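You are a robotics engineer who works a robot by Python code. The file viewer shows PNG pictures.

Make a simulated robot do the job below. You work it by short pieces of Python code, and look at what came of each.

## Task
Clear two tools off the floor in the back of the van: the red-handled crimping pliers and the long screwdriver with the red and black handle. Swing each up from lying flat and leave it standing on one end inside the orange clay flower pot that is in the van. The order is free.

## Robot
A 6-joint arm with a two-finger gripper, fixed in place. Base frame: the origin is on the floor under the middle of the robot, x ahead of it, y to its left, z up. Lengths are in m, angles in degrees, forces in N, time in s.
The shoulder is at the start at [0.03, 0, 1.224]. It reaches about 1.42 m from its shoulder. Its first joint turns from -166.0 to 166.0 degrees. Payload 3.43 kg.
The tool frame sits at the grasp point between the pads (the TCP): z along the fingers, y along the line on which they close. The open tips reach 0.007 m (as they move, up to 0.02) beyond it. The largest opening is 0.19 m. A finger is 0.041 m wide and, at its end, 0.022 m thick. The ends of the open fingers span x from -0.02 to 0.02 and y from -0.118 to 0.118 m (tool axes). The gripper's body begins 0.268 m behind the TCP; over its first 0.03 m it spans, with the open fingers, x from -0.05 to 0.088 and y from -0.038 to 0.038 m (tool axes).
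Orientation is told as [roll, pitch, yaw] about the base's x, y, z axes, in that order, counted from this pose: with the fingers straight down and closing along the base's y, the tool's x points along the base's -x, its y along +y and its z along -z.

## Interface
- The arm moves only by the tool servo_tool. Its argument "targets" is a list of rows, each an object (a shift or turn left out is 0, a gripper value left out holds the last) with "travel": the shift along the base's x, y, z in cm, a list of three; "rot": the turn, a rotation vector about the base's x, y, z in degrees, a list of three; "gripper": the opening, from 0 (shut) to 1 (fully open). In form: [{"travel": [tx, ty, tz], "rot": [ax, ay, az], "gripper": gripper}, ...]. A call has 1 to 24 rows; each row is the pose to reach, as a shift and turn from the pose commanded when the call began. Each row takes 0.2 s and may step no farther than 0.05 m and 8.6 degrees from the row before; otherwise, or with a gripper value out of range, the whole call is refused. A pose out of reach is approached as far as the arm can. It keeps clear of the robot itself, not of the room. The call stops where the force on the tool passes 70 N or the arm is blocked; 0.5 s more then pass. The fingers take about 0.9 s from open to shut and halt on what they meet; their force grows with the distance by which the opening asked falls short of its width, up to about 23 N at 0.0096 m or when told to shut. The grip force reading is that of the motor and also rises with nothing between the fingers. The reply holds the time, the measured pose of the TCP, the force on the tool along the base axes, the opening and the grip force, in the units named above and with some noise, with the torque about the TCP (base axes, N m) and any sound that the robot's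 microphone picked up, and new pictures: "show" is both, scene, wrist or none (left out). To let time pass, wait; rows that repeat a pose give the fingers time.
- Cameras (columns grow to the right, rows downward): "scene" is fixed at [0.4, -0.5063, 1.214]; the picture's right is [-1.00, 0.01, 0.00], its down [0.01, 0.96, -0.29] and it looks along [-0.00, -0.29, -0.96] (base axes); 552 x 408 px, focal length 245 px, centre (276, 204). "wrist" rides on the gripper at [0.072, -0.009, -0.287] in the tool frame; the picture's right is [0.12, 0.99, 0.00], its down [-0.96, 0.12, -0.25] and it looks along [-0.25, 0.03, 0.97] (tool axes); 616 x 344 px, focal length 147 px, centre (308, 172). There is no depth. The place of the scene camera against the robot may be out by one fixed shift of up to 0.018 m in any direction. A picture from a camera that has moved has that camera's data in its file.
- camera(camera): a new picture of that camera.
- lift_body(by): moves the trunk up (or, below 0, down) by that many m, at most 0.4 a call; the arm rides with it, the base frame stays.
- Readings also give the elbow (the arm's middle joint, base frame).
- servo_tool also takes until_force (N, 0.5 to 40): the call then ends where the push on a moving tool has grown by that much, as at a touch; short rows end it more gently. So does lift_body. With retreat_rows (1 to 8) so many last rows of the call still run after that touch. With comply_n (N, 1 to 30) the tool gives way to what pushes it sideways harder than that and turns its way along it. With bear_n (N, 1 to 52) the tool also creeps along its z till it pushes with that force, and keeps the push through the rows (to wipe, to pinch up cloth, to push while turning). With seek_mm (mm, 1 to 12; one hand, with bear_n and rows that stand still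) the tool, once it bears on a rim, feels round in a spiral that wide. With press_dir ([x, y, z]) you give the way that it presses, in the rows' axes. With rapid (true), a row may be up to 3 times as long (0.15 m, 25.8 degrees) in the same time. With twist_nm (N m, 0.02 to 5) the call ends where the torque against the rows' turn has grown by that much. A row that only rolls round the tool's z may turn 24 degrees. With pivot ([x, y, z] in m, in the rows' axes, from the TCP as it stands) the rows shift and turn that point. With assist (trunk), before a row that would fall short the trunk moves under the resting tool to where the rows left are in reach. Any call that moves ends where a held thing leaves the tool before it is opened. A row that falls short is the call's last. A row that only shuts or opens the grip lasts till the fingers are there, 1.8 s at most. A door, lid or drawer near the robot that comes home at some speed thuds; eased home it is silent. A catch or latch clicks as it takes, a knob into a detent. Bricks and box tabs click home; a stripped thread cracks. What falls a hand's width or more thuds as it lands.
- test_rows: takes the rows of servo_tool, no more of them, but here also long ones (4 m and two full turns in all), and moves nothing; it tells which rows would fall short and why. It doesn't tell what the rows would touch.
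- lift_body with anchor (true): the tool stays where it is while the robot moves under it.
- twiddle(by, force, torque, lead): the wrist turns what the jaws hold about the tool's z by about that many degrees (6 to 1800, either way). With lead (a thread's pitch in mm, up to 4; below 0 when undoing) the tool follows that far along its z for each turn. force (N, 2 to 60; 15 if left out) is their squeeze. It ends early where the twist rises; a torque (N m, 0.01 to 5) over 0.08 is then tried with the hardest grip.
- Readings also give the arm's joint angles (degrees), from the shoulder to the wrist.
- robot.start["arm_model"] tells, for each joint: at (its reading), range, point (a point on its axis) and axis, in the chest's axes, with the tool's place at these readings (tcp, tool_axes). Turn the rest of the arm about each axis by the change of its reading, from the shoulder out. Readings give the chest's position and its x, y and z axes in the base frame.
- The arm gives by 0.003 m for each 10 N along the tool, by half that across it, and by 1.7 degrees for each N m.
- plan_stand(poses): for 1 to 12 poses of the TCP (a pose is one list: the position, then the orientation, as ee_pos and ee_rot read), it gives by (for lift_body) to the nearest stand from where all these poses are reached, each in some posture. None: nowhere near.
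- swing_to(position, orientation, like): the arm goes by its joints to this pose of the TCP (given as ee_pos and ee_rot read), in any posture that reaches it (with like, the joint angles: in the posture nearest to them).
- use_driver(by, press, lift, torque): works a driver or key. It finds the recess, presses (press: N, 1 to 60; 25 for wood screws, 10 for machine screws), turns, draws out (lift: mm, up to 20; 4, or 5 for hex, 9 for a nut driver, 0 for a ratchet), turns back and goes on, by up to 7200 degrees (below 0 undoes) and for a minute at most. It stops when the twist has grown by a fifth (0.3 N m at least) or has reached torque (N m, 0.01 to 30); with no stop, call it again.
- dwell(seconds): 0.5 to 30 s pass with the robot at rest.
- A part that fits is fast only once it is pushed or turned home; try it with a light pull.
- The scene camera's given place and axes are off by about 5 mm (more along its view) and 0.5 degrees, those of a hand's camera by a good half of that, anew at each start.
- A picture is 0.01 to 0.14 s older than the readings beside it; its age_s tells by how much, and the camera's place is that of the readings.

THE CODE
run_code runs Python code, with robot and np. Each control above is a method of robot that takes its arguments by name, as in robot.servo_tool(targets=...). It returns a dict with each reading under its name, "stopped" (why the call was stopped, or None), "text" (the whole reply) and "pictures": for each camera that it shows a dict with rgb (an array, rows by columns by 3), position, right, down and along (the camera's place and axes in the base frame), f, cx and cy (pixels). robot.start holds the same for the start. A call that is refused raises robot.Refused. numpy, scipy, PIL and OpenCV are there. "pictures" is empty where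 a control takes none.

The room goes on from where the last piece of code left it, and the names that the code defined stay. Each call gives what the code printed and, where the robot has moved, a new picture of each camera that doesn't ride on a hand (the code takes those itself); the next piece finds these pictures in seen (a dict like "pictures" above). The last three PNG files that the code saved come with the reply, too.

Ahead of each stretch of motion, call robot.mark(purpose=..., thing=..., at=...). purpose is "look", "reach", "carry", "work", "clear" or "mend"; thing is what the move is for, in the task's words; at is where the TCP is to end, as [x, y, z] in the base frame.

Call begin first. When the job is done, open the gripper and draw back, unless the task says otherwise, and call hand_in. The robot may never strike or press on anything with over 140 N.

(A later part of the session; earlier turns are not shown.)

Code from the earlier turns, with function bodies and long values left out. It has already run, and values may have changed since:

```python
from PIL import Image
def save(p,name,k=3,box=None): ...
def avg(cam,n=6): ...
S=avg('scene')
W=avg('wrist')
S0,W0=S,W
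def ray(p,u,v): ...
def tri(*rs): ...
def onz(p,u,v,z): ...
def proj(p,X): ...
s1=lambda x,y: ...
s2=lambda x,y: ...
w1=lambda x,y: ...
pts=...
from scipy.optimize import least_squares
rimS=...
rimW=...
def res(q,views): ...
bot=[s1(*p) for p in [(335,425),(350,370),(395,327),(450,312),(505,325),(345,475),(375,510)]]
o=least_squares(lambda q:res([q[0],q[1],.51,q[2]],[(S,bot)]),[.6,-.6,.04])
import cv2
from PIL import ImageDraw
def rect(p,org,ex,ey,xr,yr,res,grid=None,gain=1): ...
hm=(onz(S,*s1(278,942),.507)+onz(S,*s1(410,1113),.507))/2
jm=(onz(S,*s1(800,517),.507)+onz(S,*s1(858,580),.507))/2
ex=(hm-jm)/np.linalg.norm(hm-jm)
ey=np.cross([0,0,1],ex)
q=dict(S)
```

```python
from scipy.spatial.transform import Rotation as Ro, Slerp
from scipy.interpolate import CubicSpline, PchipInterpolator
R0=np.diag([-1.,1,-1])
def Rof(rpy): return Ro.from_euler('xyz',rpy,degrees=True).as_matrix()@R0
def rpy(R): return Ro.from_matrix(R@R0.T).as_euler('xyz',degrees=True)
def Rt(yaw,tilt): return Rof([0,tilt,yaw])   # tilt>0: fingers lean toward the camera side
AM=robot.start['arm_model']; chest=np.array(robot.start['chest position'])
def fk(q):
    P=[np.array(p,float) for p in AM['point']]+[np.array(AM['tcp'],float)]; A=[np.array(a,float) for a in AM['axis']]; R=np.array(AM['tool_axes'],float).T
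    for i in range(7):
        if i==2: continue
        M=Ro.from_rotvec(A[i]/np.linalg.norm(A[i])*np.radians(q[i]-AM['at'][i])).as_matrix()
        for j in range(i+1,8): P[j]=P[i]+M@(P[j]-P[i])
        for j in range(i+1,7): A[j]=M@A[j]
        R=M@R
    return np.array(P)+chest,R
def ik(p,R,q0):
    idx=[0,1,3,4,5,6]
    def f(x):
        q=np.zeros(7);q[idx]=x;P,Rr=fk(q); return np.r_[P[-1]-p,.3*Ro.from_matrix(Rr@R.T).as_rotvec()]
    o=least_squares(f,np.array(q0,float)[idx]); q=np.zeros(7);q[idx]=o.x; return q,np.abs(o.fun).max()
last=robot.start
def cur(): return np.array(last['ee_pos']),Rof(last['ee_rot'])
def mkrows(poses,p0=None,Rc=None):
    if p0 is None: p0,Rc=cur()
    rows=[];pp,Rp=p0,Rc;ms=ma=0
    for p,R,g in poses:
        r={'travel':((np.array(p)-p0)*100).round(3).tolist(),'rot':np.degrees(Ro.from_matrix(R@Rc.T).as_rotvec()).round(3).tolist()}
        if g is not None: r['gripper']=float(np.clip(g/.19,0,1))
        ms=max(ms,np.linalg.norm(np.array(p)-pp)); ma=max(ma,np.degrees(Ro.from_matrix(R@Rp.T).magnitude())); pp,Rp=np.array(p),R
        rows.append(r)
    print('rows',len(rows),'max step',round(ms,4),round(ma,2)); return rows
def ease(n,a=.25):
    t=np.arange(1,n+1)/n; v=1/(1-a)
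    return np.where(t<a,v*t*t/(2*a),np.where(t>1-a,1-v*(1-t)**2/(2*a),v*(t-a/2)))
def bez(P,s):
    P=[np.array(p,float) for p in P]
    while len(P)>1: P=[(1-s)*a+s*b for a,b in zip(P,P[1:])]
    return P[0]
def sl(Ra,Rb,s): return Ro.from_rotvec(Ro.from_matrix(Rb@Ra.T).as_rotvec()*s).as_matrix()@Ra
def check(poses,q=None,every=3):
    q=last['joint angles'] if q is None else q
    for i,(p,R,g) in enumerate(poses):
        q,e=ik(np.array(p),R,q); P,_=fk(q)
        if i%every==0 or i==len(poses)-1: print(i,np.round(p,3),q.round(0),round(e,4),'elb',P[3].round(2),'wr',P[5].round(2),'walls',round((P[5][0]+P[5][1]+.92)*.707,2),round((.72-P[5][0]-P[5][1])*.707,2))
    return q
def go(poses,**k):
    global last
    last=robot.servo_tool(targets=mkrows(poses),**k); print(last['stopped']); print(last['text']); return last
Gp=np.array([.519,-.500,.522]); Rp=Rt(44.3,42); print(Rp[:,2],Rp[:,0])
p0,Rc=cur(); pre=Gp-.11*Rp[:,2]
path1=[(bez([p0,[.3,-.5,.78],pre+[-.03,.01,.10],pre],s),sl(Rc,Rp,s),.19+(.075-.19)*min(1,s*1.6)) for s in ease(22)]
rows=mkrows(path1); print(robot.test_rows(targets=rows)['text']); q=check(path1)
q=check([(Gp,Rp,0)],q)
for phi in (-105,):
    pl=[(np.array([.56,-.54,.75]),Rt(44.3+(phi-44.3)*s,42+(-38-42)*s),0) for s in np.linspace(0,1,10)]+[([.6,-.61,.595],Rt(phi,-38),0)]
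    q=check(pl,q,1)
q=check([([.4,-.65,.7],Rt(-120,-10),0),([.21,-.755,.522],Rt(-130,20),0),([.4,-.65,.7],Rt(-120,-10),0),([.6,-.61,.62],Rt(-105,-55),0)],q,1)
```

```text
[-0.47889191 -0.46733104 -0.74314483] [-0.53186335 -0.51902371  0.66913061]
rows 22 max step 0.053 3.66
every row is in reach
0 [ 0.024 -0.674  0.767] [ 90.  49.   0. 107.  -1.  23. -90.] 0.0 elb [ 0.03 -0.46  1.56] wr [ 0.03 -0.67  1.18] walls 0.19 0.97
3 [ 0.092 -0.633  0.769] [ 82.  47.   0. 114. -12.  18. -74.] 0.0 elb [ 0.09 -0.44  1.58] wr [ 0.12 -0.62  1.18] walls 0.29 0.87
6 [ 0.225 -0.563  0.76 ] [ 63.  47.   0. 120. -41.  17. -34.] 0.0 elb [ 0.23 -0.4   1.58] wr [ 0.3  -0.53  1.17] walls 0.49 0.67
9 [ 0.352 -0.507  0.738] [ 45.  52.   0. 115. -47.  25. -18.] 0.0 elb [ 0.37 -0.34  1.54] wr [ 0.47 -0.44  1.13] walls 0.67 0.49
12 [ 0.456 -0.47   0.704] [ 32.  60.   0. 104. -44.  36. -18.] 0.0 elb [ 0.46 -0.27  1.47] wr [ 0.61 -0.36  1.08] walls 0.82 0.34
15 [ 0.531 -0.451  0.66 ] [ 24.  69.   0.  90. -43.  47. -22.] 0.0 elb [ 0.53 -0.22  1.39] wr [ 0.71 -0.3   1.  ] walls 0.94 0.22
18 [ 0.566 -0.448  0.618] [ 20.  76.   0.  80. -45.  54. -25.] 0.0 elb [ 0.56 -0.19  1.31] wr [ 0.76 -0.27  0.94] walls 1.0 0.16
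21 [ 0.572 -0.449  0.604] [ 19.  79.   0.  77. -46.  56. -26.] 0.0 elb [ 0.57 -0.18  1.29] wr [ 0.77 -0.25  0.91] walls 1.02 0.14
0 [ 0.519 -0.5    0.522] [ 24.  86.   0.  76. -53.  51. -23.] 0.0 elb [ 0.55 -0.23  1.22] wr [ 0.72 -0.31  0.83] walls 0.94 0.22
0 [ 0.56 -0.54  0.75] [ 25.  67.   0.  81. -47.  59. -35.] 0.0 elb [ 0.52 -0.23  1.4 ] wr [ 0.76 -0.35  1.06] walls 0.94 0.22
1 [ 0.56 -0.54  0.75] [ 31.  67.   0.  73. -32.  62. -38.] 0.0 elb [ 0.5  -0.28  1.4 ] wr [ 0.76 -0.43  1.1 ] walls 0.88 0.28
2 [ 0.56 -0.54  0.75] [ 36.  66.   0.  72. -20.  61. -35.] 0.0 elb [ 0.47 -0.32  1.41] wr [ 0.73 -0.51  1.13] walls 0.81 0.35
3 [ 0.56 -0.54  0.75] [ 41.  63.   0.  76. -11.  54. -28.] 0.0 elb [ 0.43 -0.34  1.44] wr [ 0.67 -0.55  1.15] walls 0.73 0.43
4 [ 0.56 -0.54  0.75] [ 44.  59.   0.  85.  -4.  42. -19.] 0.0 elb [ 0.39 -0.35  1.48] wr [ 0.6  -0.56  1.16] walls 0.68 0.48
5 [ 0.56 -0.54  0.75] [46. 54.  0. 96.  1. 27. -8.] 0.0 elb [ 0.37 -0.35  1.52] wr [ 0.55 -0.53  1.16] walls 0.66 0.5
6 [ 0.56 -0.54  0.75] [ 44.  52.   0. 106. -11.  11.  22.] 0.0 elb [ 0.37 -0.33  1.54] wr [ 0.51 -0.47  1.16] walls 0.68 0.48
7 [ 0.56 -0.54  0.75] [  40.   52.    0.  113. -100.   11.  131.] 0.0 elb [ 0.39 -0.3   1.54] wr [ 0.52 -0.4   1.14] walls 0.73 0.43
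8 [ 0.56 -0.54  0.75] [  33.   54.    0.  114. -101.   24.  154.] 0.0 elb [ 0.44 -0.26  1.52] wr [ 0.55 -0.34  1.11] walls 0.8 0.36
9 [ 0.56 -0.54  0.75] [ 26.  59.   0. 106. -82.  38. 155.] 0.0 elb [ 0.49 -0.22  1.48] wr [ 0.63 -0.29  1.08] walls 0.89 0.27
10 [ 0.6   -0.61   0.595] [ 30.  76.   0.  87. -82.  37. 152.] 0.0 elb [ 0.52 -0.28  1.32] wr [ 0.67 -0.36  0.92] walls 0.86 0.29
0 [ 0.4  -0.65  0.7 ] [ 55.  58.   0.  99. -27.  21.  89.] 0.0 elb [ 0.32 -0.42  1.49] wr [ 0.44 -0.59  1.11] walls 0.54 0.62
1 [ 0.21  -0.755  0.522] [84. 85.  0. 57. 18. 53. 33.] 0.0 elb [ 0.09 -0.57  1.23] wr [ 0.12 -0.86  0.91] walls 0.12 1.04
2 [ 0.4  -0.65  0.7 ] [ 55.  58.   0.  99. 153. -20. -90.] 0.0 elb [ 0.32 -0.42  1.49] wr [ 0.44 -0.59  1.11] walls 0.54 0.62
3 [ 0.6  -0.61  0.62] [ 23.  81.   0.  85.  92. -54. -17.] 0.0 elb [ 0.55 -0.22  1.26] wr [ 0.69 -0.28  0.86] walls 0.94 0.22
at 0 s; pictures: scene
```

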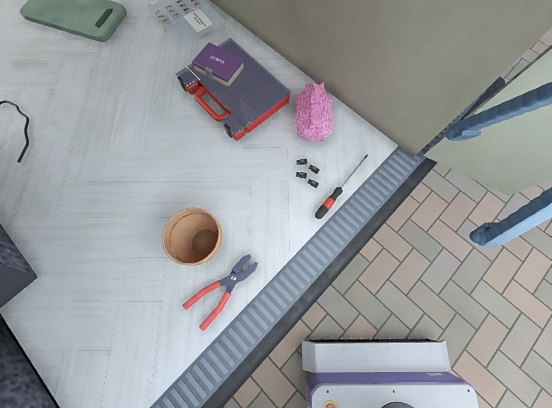

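```python
robot.mark(purpose='reach',thing='red-handled crimping pliers',at=Gp.tolist())
p0,Rc=cur(); mid=np.array([.33,-.55,.74]); Rm=Rt(20,8)
path=[(p0+(mid-p0)*s,sl(Rc,Rm,s),.19+(.10-.19)*s) for s in ease(10)]
go(path)
W1=avg('wrist'); S1=avg('scene'); save(W1,'w.png',3)
```

```text
rows 10 max step 0.045 2.88
None
time_s: 3.1
ee_pos: [0.3281, -0.5506, 0.7394]
ee_rot: [0.2, 8.1, 20.0]
contact_force: [-0.2, 0.1, 0.3]
moment: [-0.01, -0.06, 0.0]
gripper_width: 0.0997
finger_force: 0.1
joint angles: [56.3, 50.6, 0.0, 112.3, -22.4, 20.6, -55.0]
elbow: [0.2901, -0.3894, 1.5503]
joints allow a turn about the tool's z of: [220.0, -120.0]
trunk travel left (down, up): [-0.201, 0.239]
chest position: [-0.0001, 0.0004, 1.2215]
chest axes: [[1.0, -0.0001, -0.0004], [0.0001, 1.0, 0.0], [0.0004, 0.0, 1.0]]
at 3 s; pictures: scene, w.png
```

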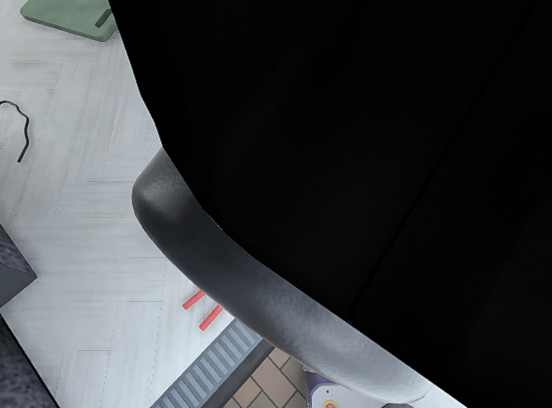

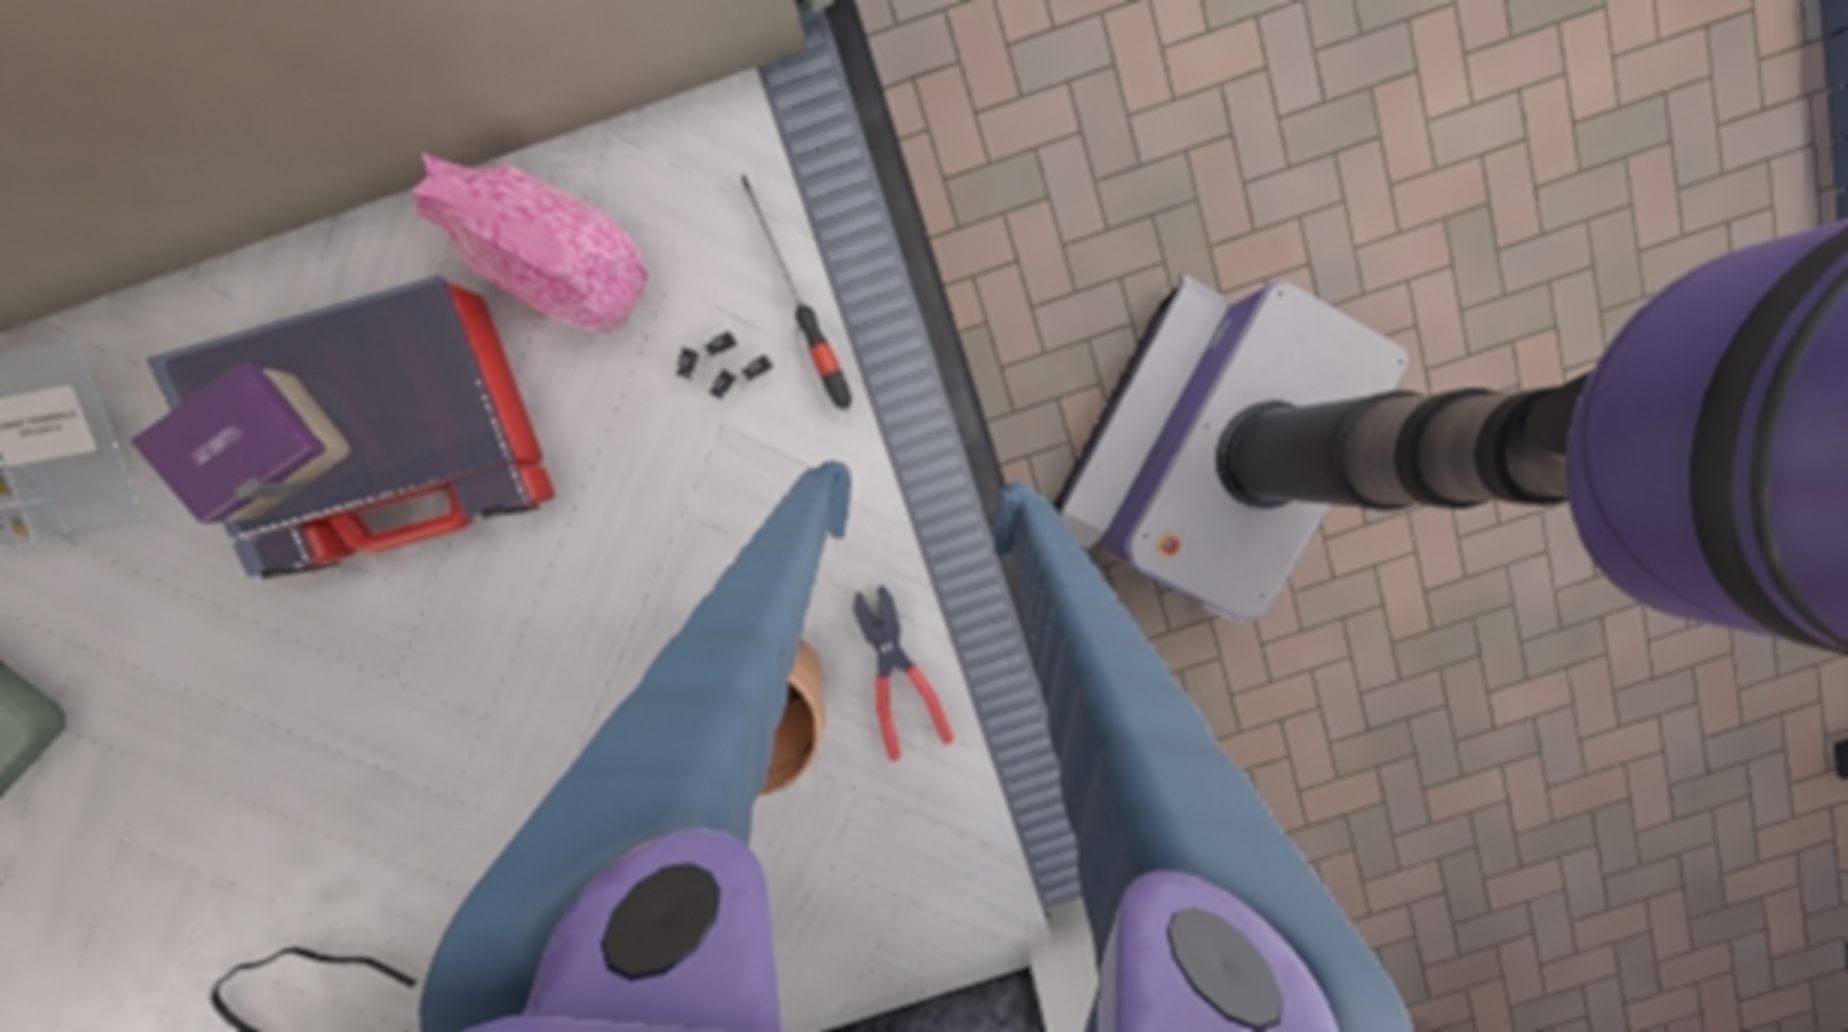

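```python
for k,uv in [('pillar a',(1044,908)),('pillar b',(1082,897)),('pillar c',(1050,940)),('pil d',(1028,947)),('wall',(1030,968)),('wall2',(825,1028)),('corner',(758,68)),('corner2',(805,50)),('nearwall',(0,333))]:
    X=onz(W1,uv[0]/3,uv[1]/3,.5); print(k,X.round(3),'along',round((X[0]+X[1])*.7071,3),'in',round((X[0]-X[1])*.7071,3))
save(W1,'a.png',12,(215,50,305,145)); save(W1,'b.png',12,(245,185,335,275)); save(W1,'c.png',10,(265,280,385,344))
```

```text
pillar a [ 0.758 -0.145  0.5  ] along 0.433 in 0.639
pillar b [ 0.721 -0.106  0.5  ] along 0.434 in 0.585
pillar c [ 0.798 -0.115  0.5  ] along 0.483 in 0.645
pil d [ 0.82  -0.137  0.5  ] along 0.483 in 0.677
wall [ 0.848 -0.119  0.5  ] along 0.516 in 0.684
wall2 [ 1.055 -0.334  0.5  ] along 0.51 in 0.982
corner [-0.007 -0.916  0.5  ] along -0.653 in 0.643
corner2 [-0.047 -0.879  0.5  ] along -0.654 in 0.588
nearwall [ 0.631 -1.555  0.5  ] along -0.653 in 1.545
at 3 s; pictures: a.png, b.png, c.png
```

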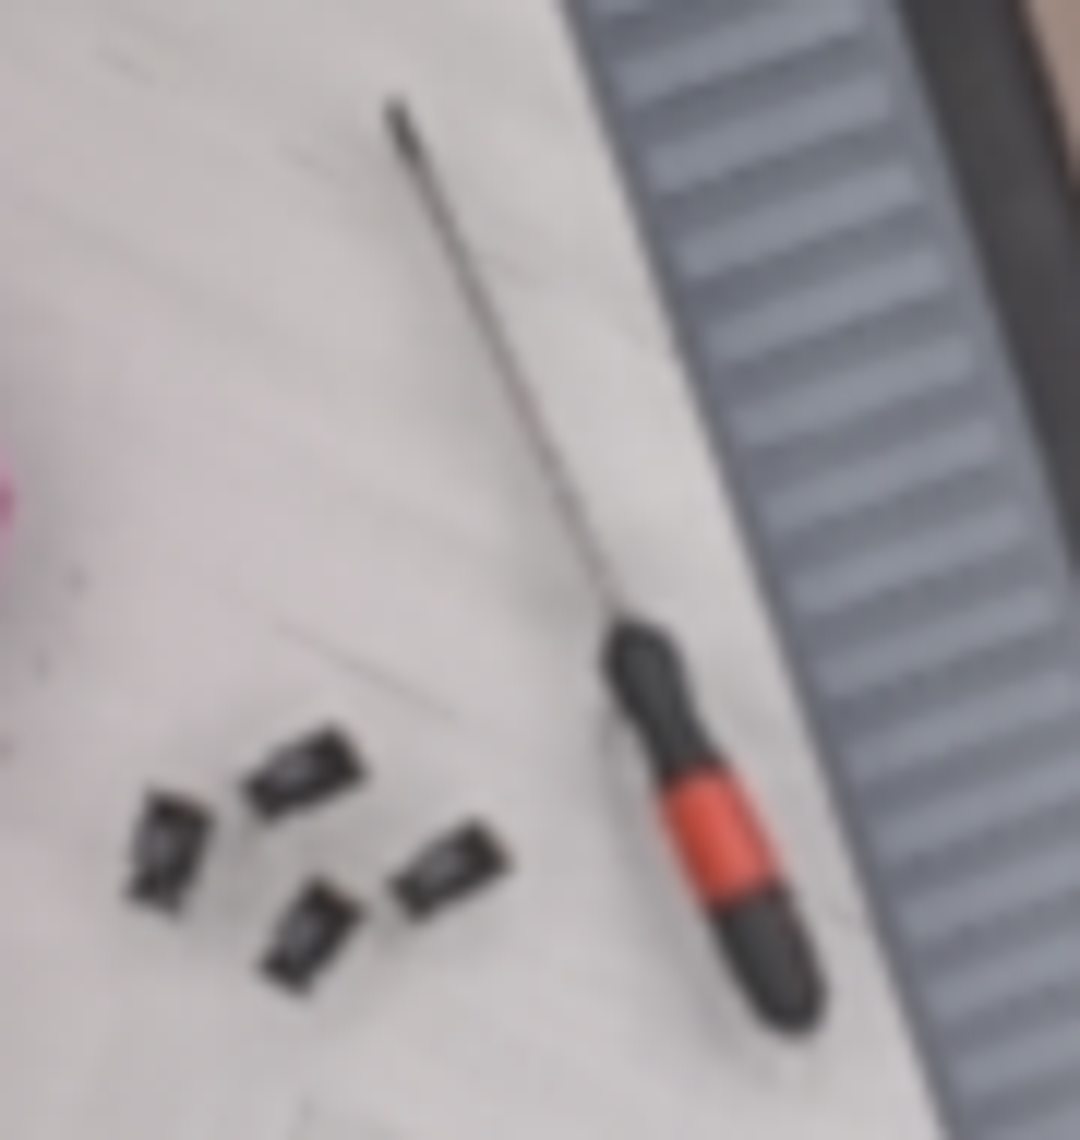

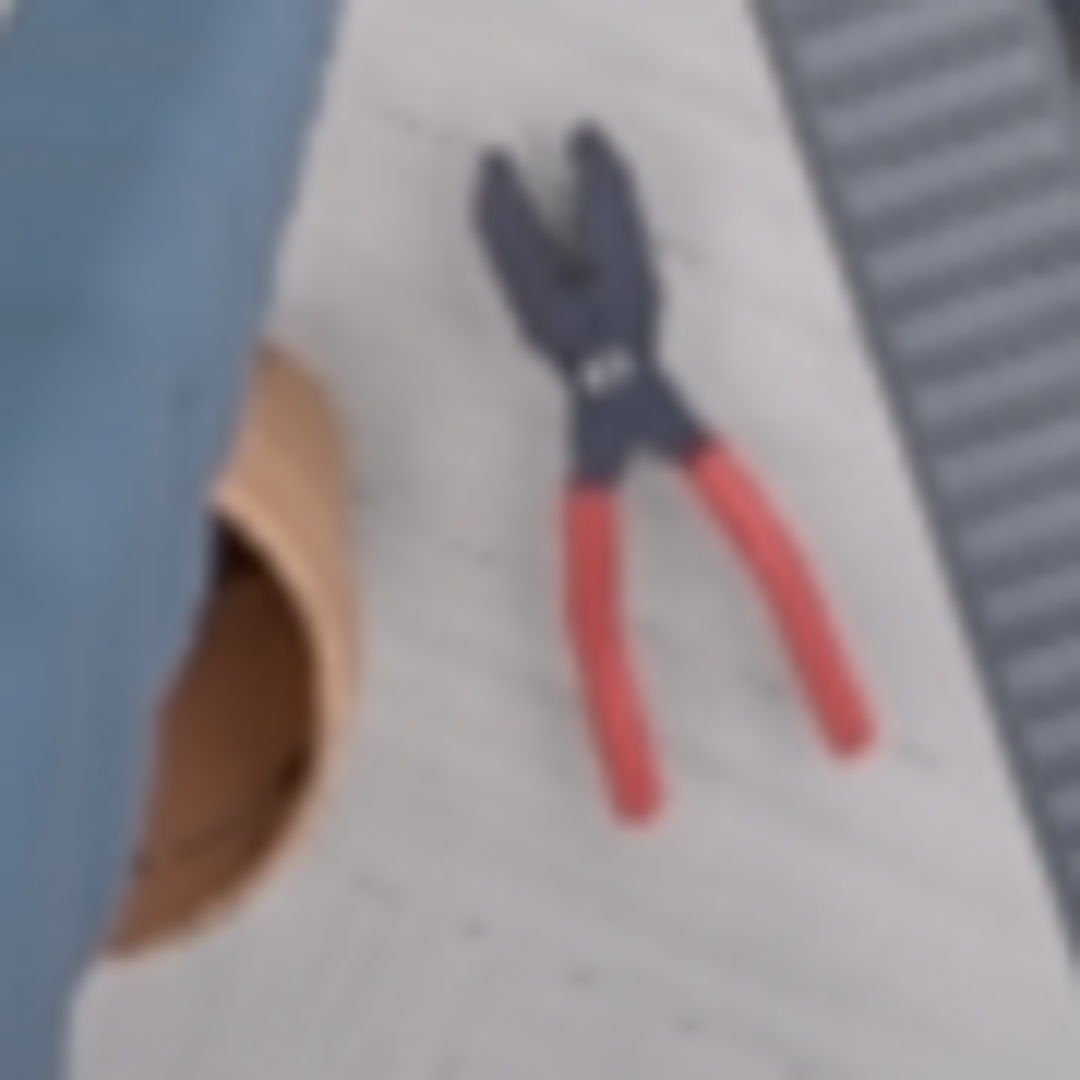

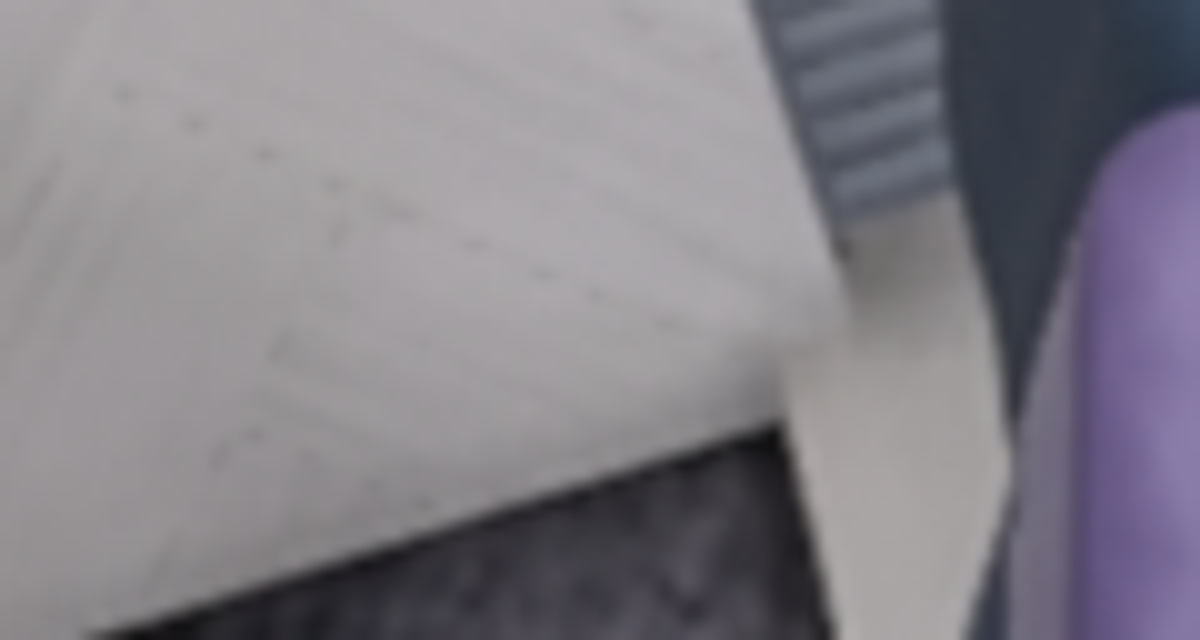

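```python
a1=lambda x,y:(215+x/12,50+y/12); b1=lambda x,y:(245+x/12,185+y/12)
p1={'pl_hL':b1(638,822),'pl_hR':b1(853,752),'pivot':b1(609,372),'jawL':b1(493,152),'jawR':b1(587,124),'redL':b1(592,488),'redR':b1(703,450),
'sd_red':a1(722,835),'sd_butt':a1(798,1030),'sd_front':a1(625,620),'c1':a1(168,852),'c2':a1(305,773),'c3':a1(310,936),'c4':a1(450,870),'corner':(758/3,68/3)}
for k in p1:
    x,e=tri(ray(W0,*pts[k][1]),ray(W1,*p1[k])); x3,e3=tri(ray(W0,*pts[k][1]),ray(W1,*p1[k]),ray(S0,*pts[k][0])); print(k,x.round(4),np.round(e[0],4),x3.round(4),np.round(e3,4),(onz(S0,*pts[k][0],x[2])-x).round(4))
print(proj(W1,last['ee_pos'])*3)
```

```text
pl_hL [ 0.6473 -0.4249  0.509 ] 0.0017 [ 0.6405 -0.4297  0.5165] [0.0041 0.0021 0.0042] [-0.0039 -0.0083  0.    ]
pl_hR [ 0.596  -0.3734  0.5089] 0.0021 [ 0.5929 -0.3777  0.5132] [0.0046 0.001  0.0046] [-0.0008 -0.008   0.    ]
pivot [ 0.5164 -0.5008  0.5114] 0.0004 [ 0.515  -0.5036  0.5145] [0.0028 0.002  0.0045] [ 0.0001 -0.0071  0.    ]
jawL [ 0.4713 -0.5607  0.5032] 0.0028 [ 0.4713 -0.5641  0.5053] [0.0062 0.0008 0.0068] [ 0.0024 -0.01    0.    ]
jawR [ 0.4502 -0.5392  0.5052] 0.0024 [ 0.451  -0.5424  0.5061] [0.0057 0.0009 0.0067] [ 0.0034 -0.0095  0.    ]
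redL [ 0.5516 -0.4878  0.5124] 0.0018 [ 0.5516 -0.4908  0.5138] [0.0047 0.001  0.0057] [ 0.0024 -0.0083  0.    ]
redR [ 0.5263 -0.4616  0.5101] 0.0021 [ 0.526  -0.4651  0.5121] [0.0052 0.001  0.0062] [ 0.0024 -0.0091  0.    ]
sd_red [ 0.239  -0.7113  0.522 ] 0.0024 [ 0.2406 -0.7137  0.5206] [0.0048 0.0011 0.0049] [ 0.0041 -0.0064  0.    ]
sd_butt [ 0.2772 -0.6714  0.5113] 0.0024 [ 0.2776 -0.673   0.5121] [0.0041 0.0007 0.0034] [ 0.001  -0.0051  0.    ]
sd_front [ 0.1983 -0.7613  0.5176] 0.0024 [ 0.1995 -0.7637  0.5167] [0.0048 0.0008 0.0047] [ 0.0032 -0.0066  0.    ]
c1 [ 0.3136 -0.8555  0.5072] 0.0014 [ 0.3144 -0.8573  0.5069] [0.003  0.0004 0.0032] [ 0.0015 -0.0051  0.    ]
c2 [ 0.2759 -0.8302  0.5063] 0.0012 [ 0.2767 -0.8319  0.5059] [0.0027 0.0005 0.003 ] [ 0.0017 -0.0046  0.    ]
c3 [ 0.3167 -0.81    0.5061] 0.0018 [ 0.3175 -0.8119  0.5061] [0.0036 0.0001 0.0036] [ 0.0015 -0.0056  0.    ]
c4 [ 0.2817 -0.7822  0.5057] 0.0016 [ 0.2822 -0.784   0.5058] [0.0034 0.0002 0.0036] [ 0.0013 -0.0055  0.    ]
corner [-0.0063 -0.9114  0.5021] 0.0032 [-0.0056 -0.9152  0.5001] [0.0059 0.0015 0.0055] [ 0.0037 -0.008   0.    ]
[[923.49432137 513.83364447]]
at 3 s; pictures: none, as the robot has not moved
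```

```python
AL=np.array([.7071,.7071,0]); IN=np.array([.7071,-.7071,0]); Z=np.array([0,0,1.])
V=lambda a,i,z:a*AL+i*IN+z*Z
Gp=np.array([.516,-.502,.522])+.006*ex; print(Gp@AL,Gp@IN)
p0,Rc=cur(); pre=Gp+.015*ex+[0,0,.035]
path=[(bez([p0,V(-.03,.66,.73),V(.07,.70,.66),pre],s),sl(Rc,Rp,min(1,s*1.15)),.10+(.064-.10)*min(1,s*2)) for s in ease(14,.35)]
check(path,every=1)
go(path)
W2=avg('wrist'); S2=avg('scene'); save(W2,'w.png',3); save(W2,'a.png',10,(235,120,355,240))
```

```text
0.015898942767217053 0.7198970539120485
0 [ 0.332 -0.548  0.739] [ 56.  51.   0. 112. -24.  21. -53.] 0.0 elb [ 0.29 -0.39  1.55] wr [ 0.39 -0.53  1.15] walls 0.55 0.61
1 [ 0.344 -0.542  0.738] [ 54.  51.   0. 112. -27.  21. -49.] 0.0 elb [ 0.31 -0.38  1.55] wr [ 0.41 -0.52  1.15] walls 0.58 0.58
2 [ 0.363 -0.532  0.735] [ 50.  52.   0. 111. -31.  23. -44.] 0.0 elb [ 0.33 -0.37  1.54] wr [ 0.44 -0.5   1.14] walls 0.61 0.55
3 [ 0.389 -0.519  0.729] [ 46.  53.   0. 110. -36.  25. -37.] 0.0 elb [ 0.37 -0.35  1.53] wr [ 0.48 -0.47  1.13] walls 0.66 0.5
4 [ 0.42  -0.504  0.718] [ 41.  56.   0. 107. -40.  29. -31.] 0.0 elb [ 0.41 -0.32  1.51] wr [ 0.54 -0.43  1.11] walls 0.72 0.44
5 [ 0.451 -0.49   0.702] [ 35.  59.   0. 104. -43.  33. -27.] 0.0 elb [ 0.45 -0.3   1.48] wr [ 0.59 -0.4   1.08] walls 0.78 0.37
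6 [ 0.479 -0.48   0.683] [ 31.  63.   0.  99. -44.  38. -24.] 0.0 elb [ 0.48 -0.27  1.45] wr [ 0.63 -0.36  1.05] walls 0.84 0.32
7 [ 0.501 -0.473  0.661] [ 28.  67.   0.  94. -46.  43. -23.] 0.0 elb [ 0.51 -0.25  1.41] wr [ 0.67 -0.33  1.01] walls 0.89 0.27
8 [ 0.518 -0.471  0.635] [ 25.  72.   0.  89. -48.  47. -23.] 0.0 elb [ 0.53 -0.23  1.36] wr [ 0.7  -0.31  0.97] walls 0.93 0.23
9 [ 0.528 -0.473  0.609] [ 23.  76.   0.  84. -49.  51. -23.] 0.0 elb [ 0.55 -0.22  1.32] wr [ 0.72 -0.29  0.93] walls 0.96 0.2
10 [ 0.532 -0.477  0.587] [ 22.  79.   0.  81. -51.  53. -23.] 0.0 elb [ 0.56 -0.21  1.28] wr [ 0.73 -0.28  0.9 ] walls 0.97 0.19
11 [ 0.532 -0.482  0.571] [ 22.  81.   0.  79. -51.  53. -23.] 0.0 elb [ 0.56 -0.22  1.27] wr [ 0.73 -0.29  0.88] walls 0.96 0.2
12 [ 0.531 -0.486  0.56 ] [ 23.  82.   0.  78. -51.  52. -23.] 0.0 elb [ 0.56 -0.22  1.26] wr [ 0.73 -0.29  0.87] walls 0.96 0.2
13 [ 0.531 -0.487  0.557] [ 23.  82.   0.  78. -51.  52. -23.] 0.0 elb [ 0.56 -0.22  1.25] wr [ 0.73 -0.29  0.87] walls 0.96 0.2
rows 14 max step 0.0374 5.25
None
time_s: 6.2
ee_pos: [0.5321, -0.4873, 0.558]
ee_rot: [0.2, 42.2, 44.5]
contact_force: [-0.5, 0.6, 0.6]
moment: [-0.01, -0.03, -0.01]
gripper_width: 0.0642
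finger_force: 0.0
joint angles: [22.7, 82.2, 0.0, 77.8, -51.0, 52.6, -23.4]
elbow: [0.5563, -0.2227, 1.2555]
joints allow a turn about the tool's z of: [190.0, -150.0]
trunk travel left (down, up): [-0.201, 0.239]
chest position: [0.0016, -0.0004, 1.2215]
chest axes: [[1.0, -0.0001, -0.001], [0.0001, 1.0, 0.0001], [0.001, -0.0001, 1.0]]
at 6 s; pictures: scene, w.png, a.png
```

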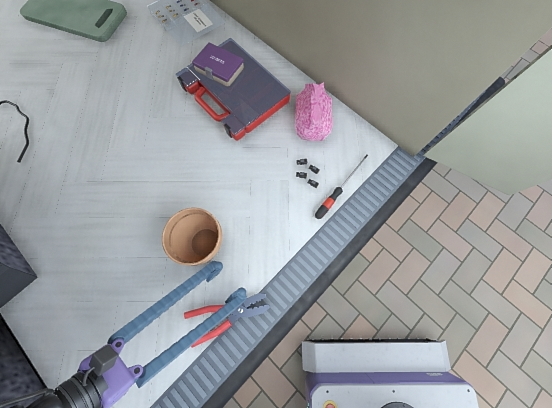

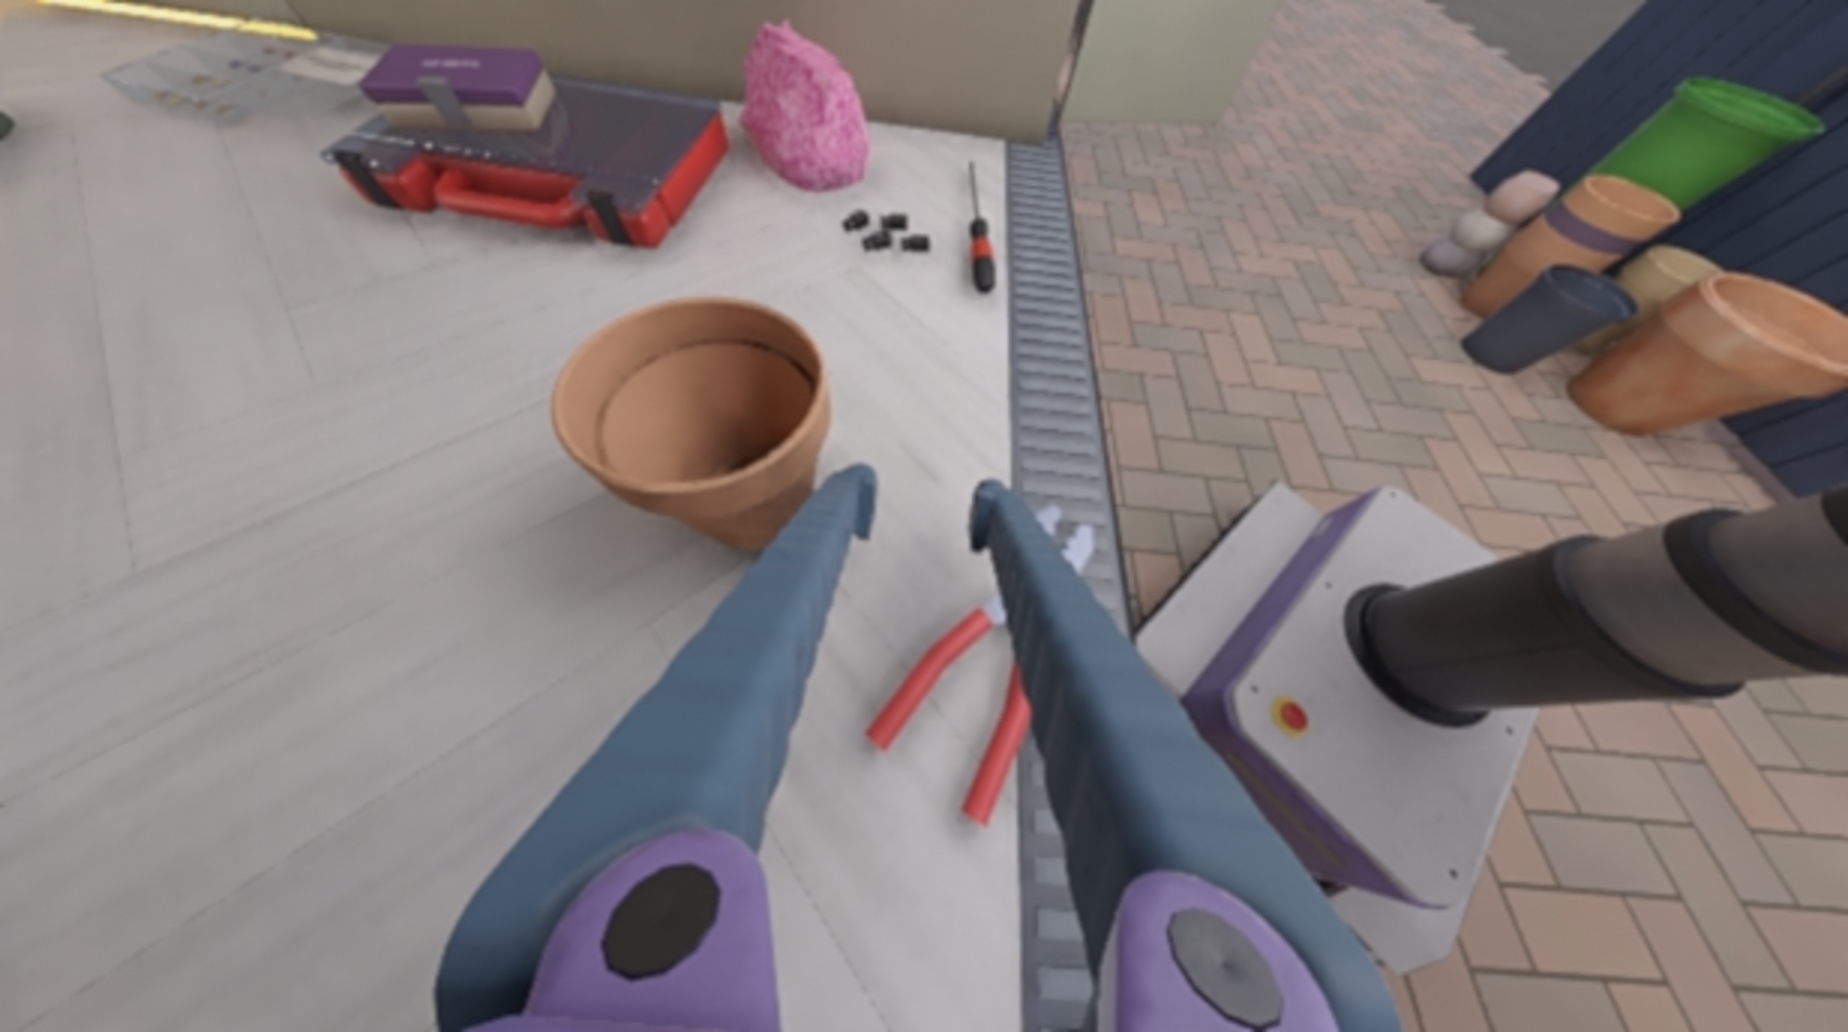

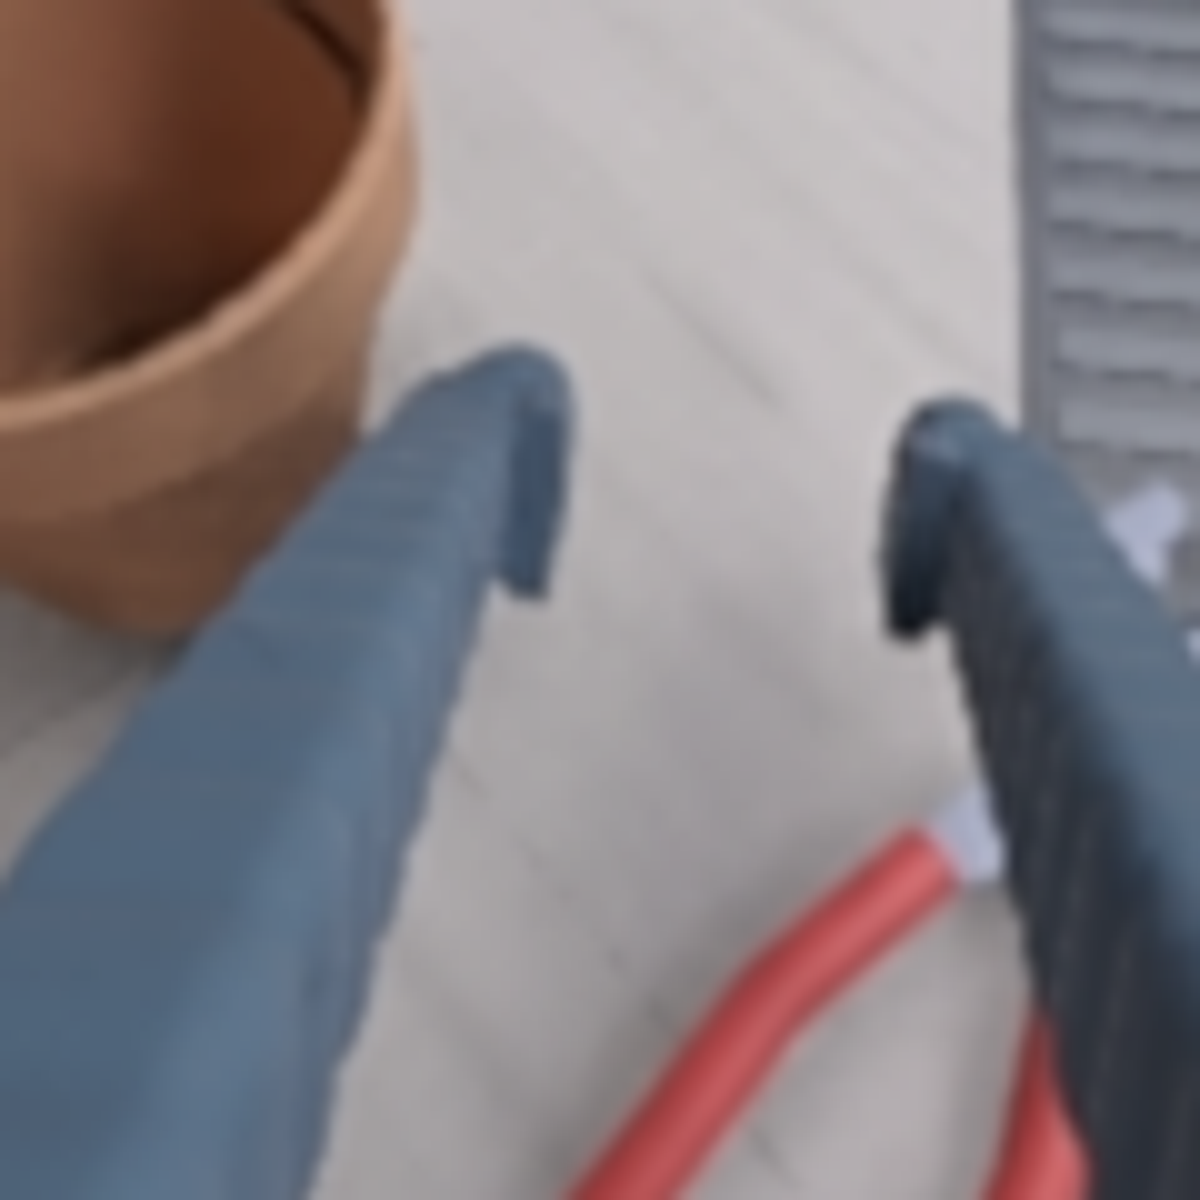

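```python
S2b=avg('scene'); W2b=avg('wrist')
print('change since', np.abs(S2b['rgb']-S2['rgb'])[280:350,180:275].mean(), np.abs(W2b['rgb']-W2['rgb'])[160:280,280:370].mean())
save(S2b,'a.png',10,(170,250,290,360)); save(W2b,'b.png',9,(270,150,385,285))
d=np.abs(S2b['rgb']-S0['rgb']).max(2); Image.fromarray(np.clip(d*4,0,255).astype(np.uint8)).resize((1104,816)).save('c.png')
```

```text
change since 0.3668086883876357 1.4785905349794237
at 6 s; pictures: a.png, b.png, c.png
```

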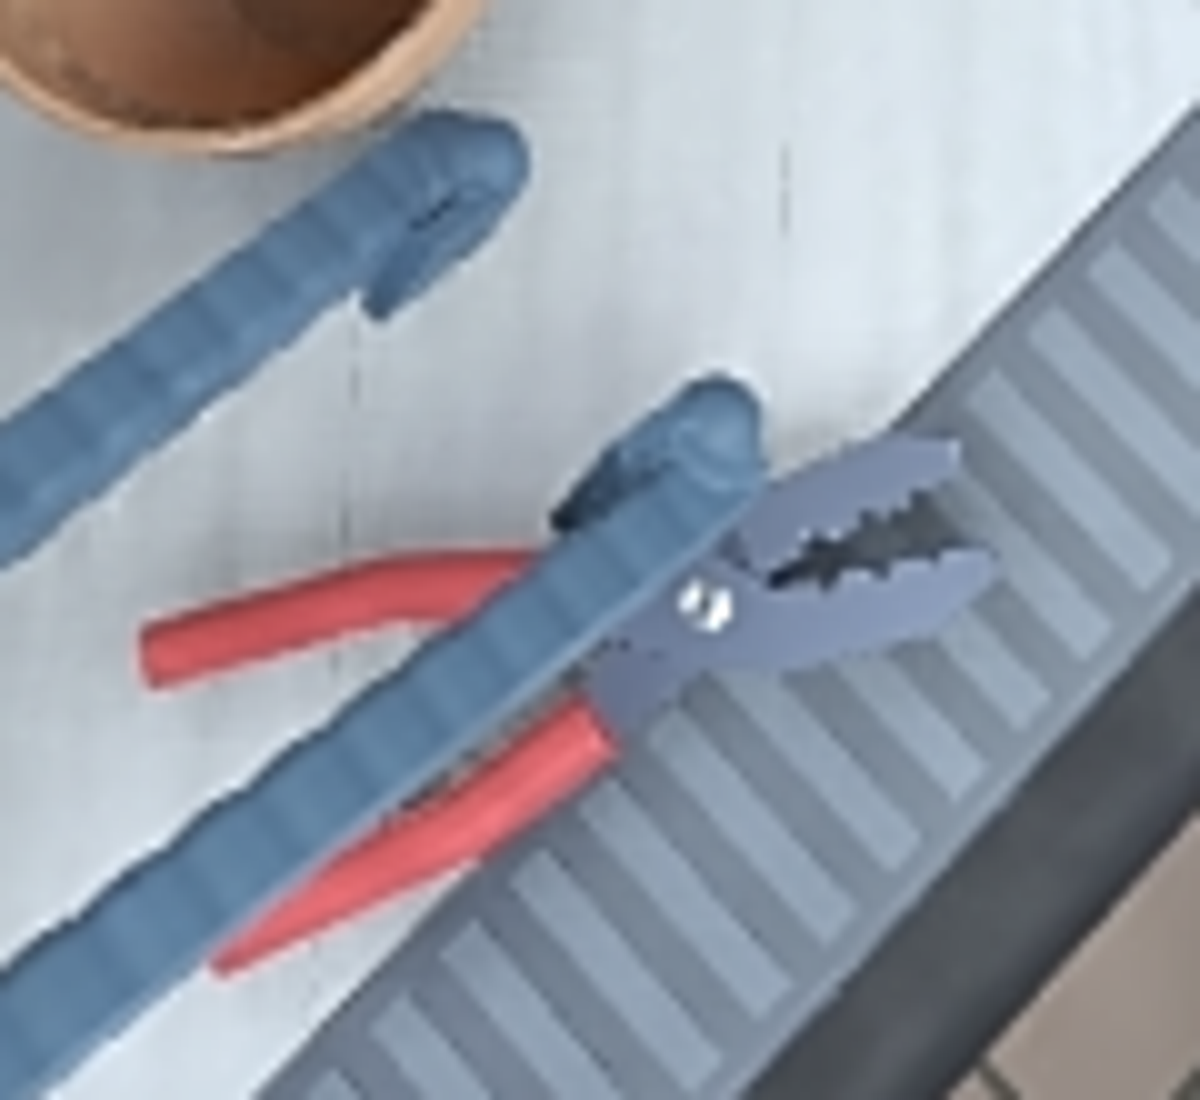

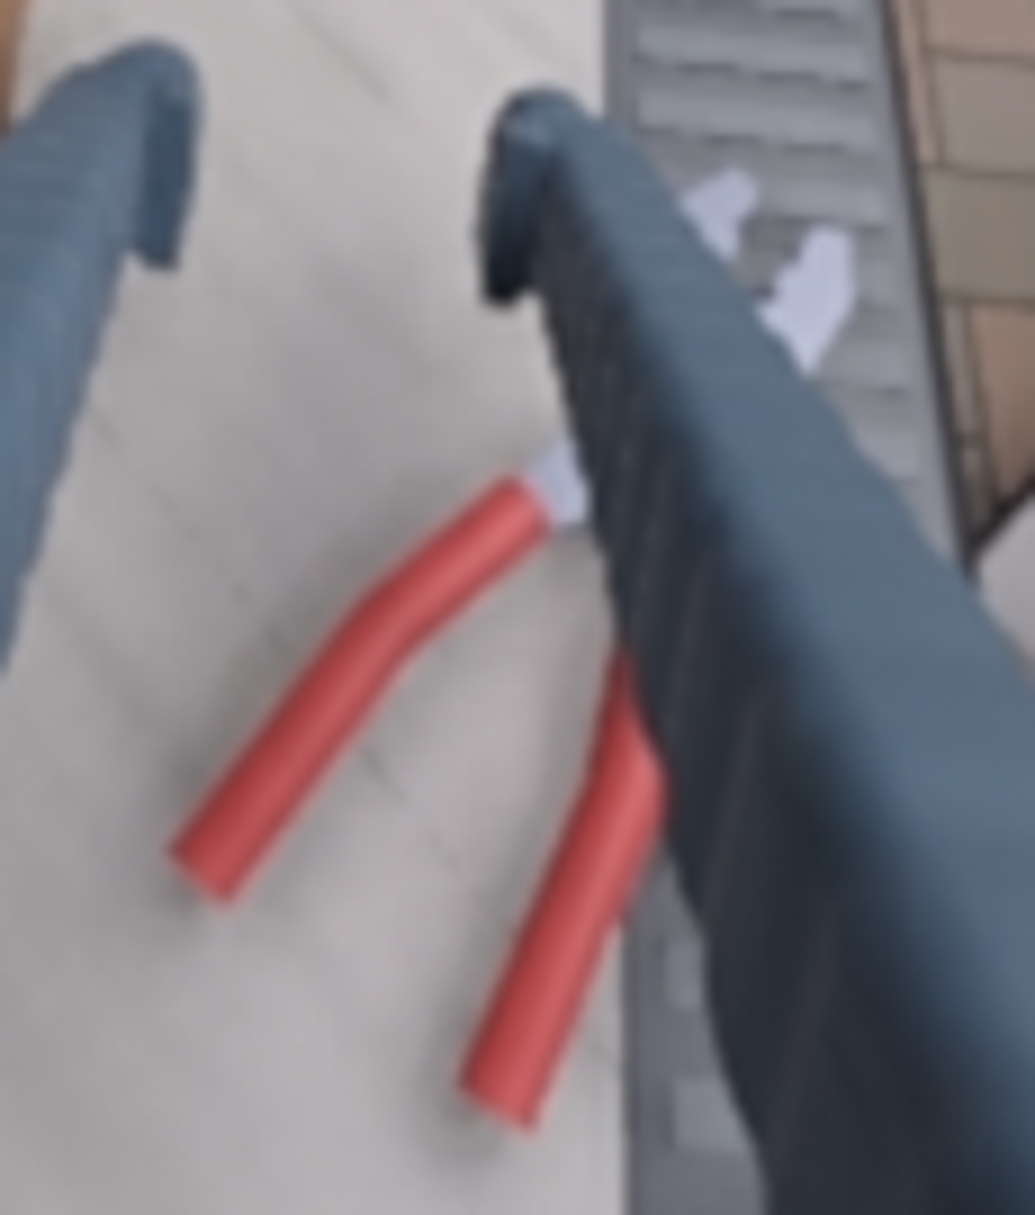

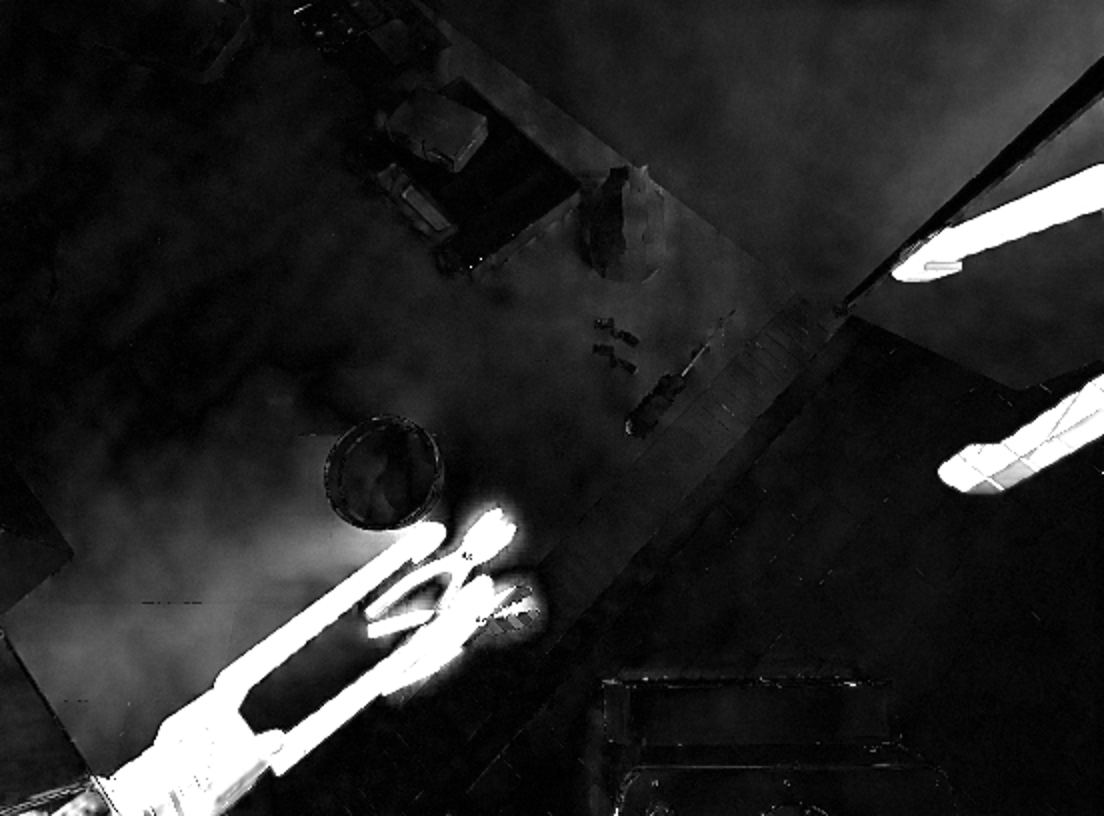

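```python
W2=W2b; S2=S2b
save(W2,'a.png',14,(272,42,348,104)); save(W2,'b.png',10,(178,92,288,190))
sa=lambda x,y:(170+x/10,250+y/10); wb=lambda x,y:(270+x/9,150+y/9)
new={'n_hL':(sa(146,659),wb(197,880)),'n_jL':(sa(958,455),wb(743,178)),'n_jR':(sa(995,563),wb(836,230))}
for k,(a,b) in new.items():
    Sx=dict(S2); Sx['position']=S2['position']+[-.002,.008,0]
    x,e=tri(ray(Sx,*a),ray(W2,*b)); print(k,x.round(4),np.round(e,4))
print(onz(Sx,*sa(706,606),.516), onz(W2,*wb(497,1107),.508))
```

```text
n_hL [ 0.6416 -0.4022  0.5011] [0.0022 0.0022]
n_jL [ 0.4237 -0.4468  0.5081] [0.0079 0.0079]
n_jR [ 0.4143 -0.4198  0.507 ] [0.0075 0.0075]
[ 0.49150174 -0.4180786   0.516     ] [ 0.62016915 -0.33029152  0.508     ]
at 6 s; pictures: a.png, b.png
```

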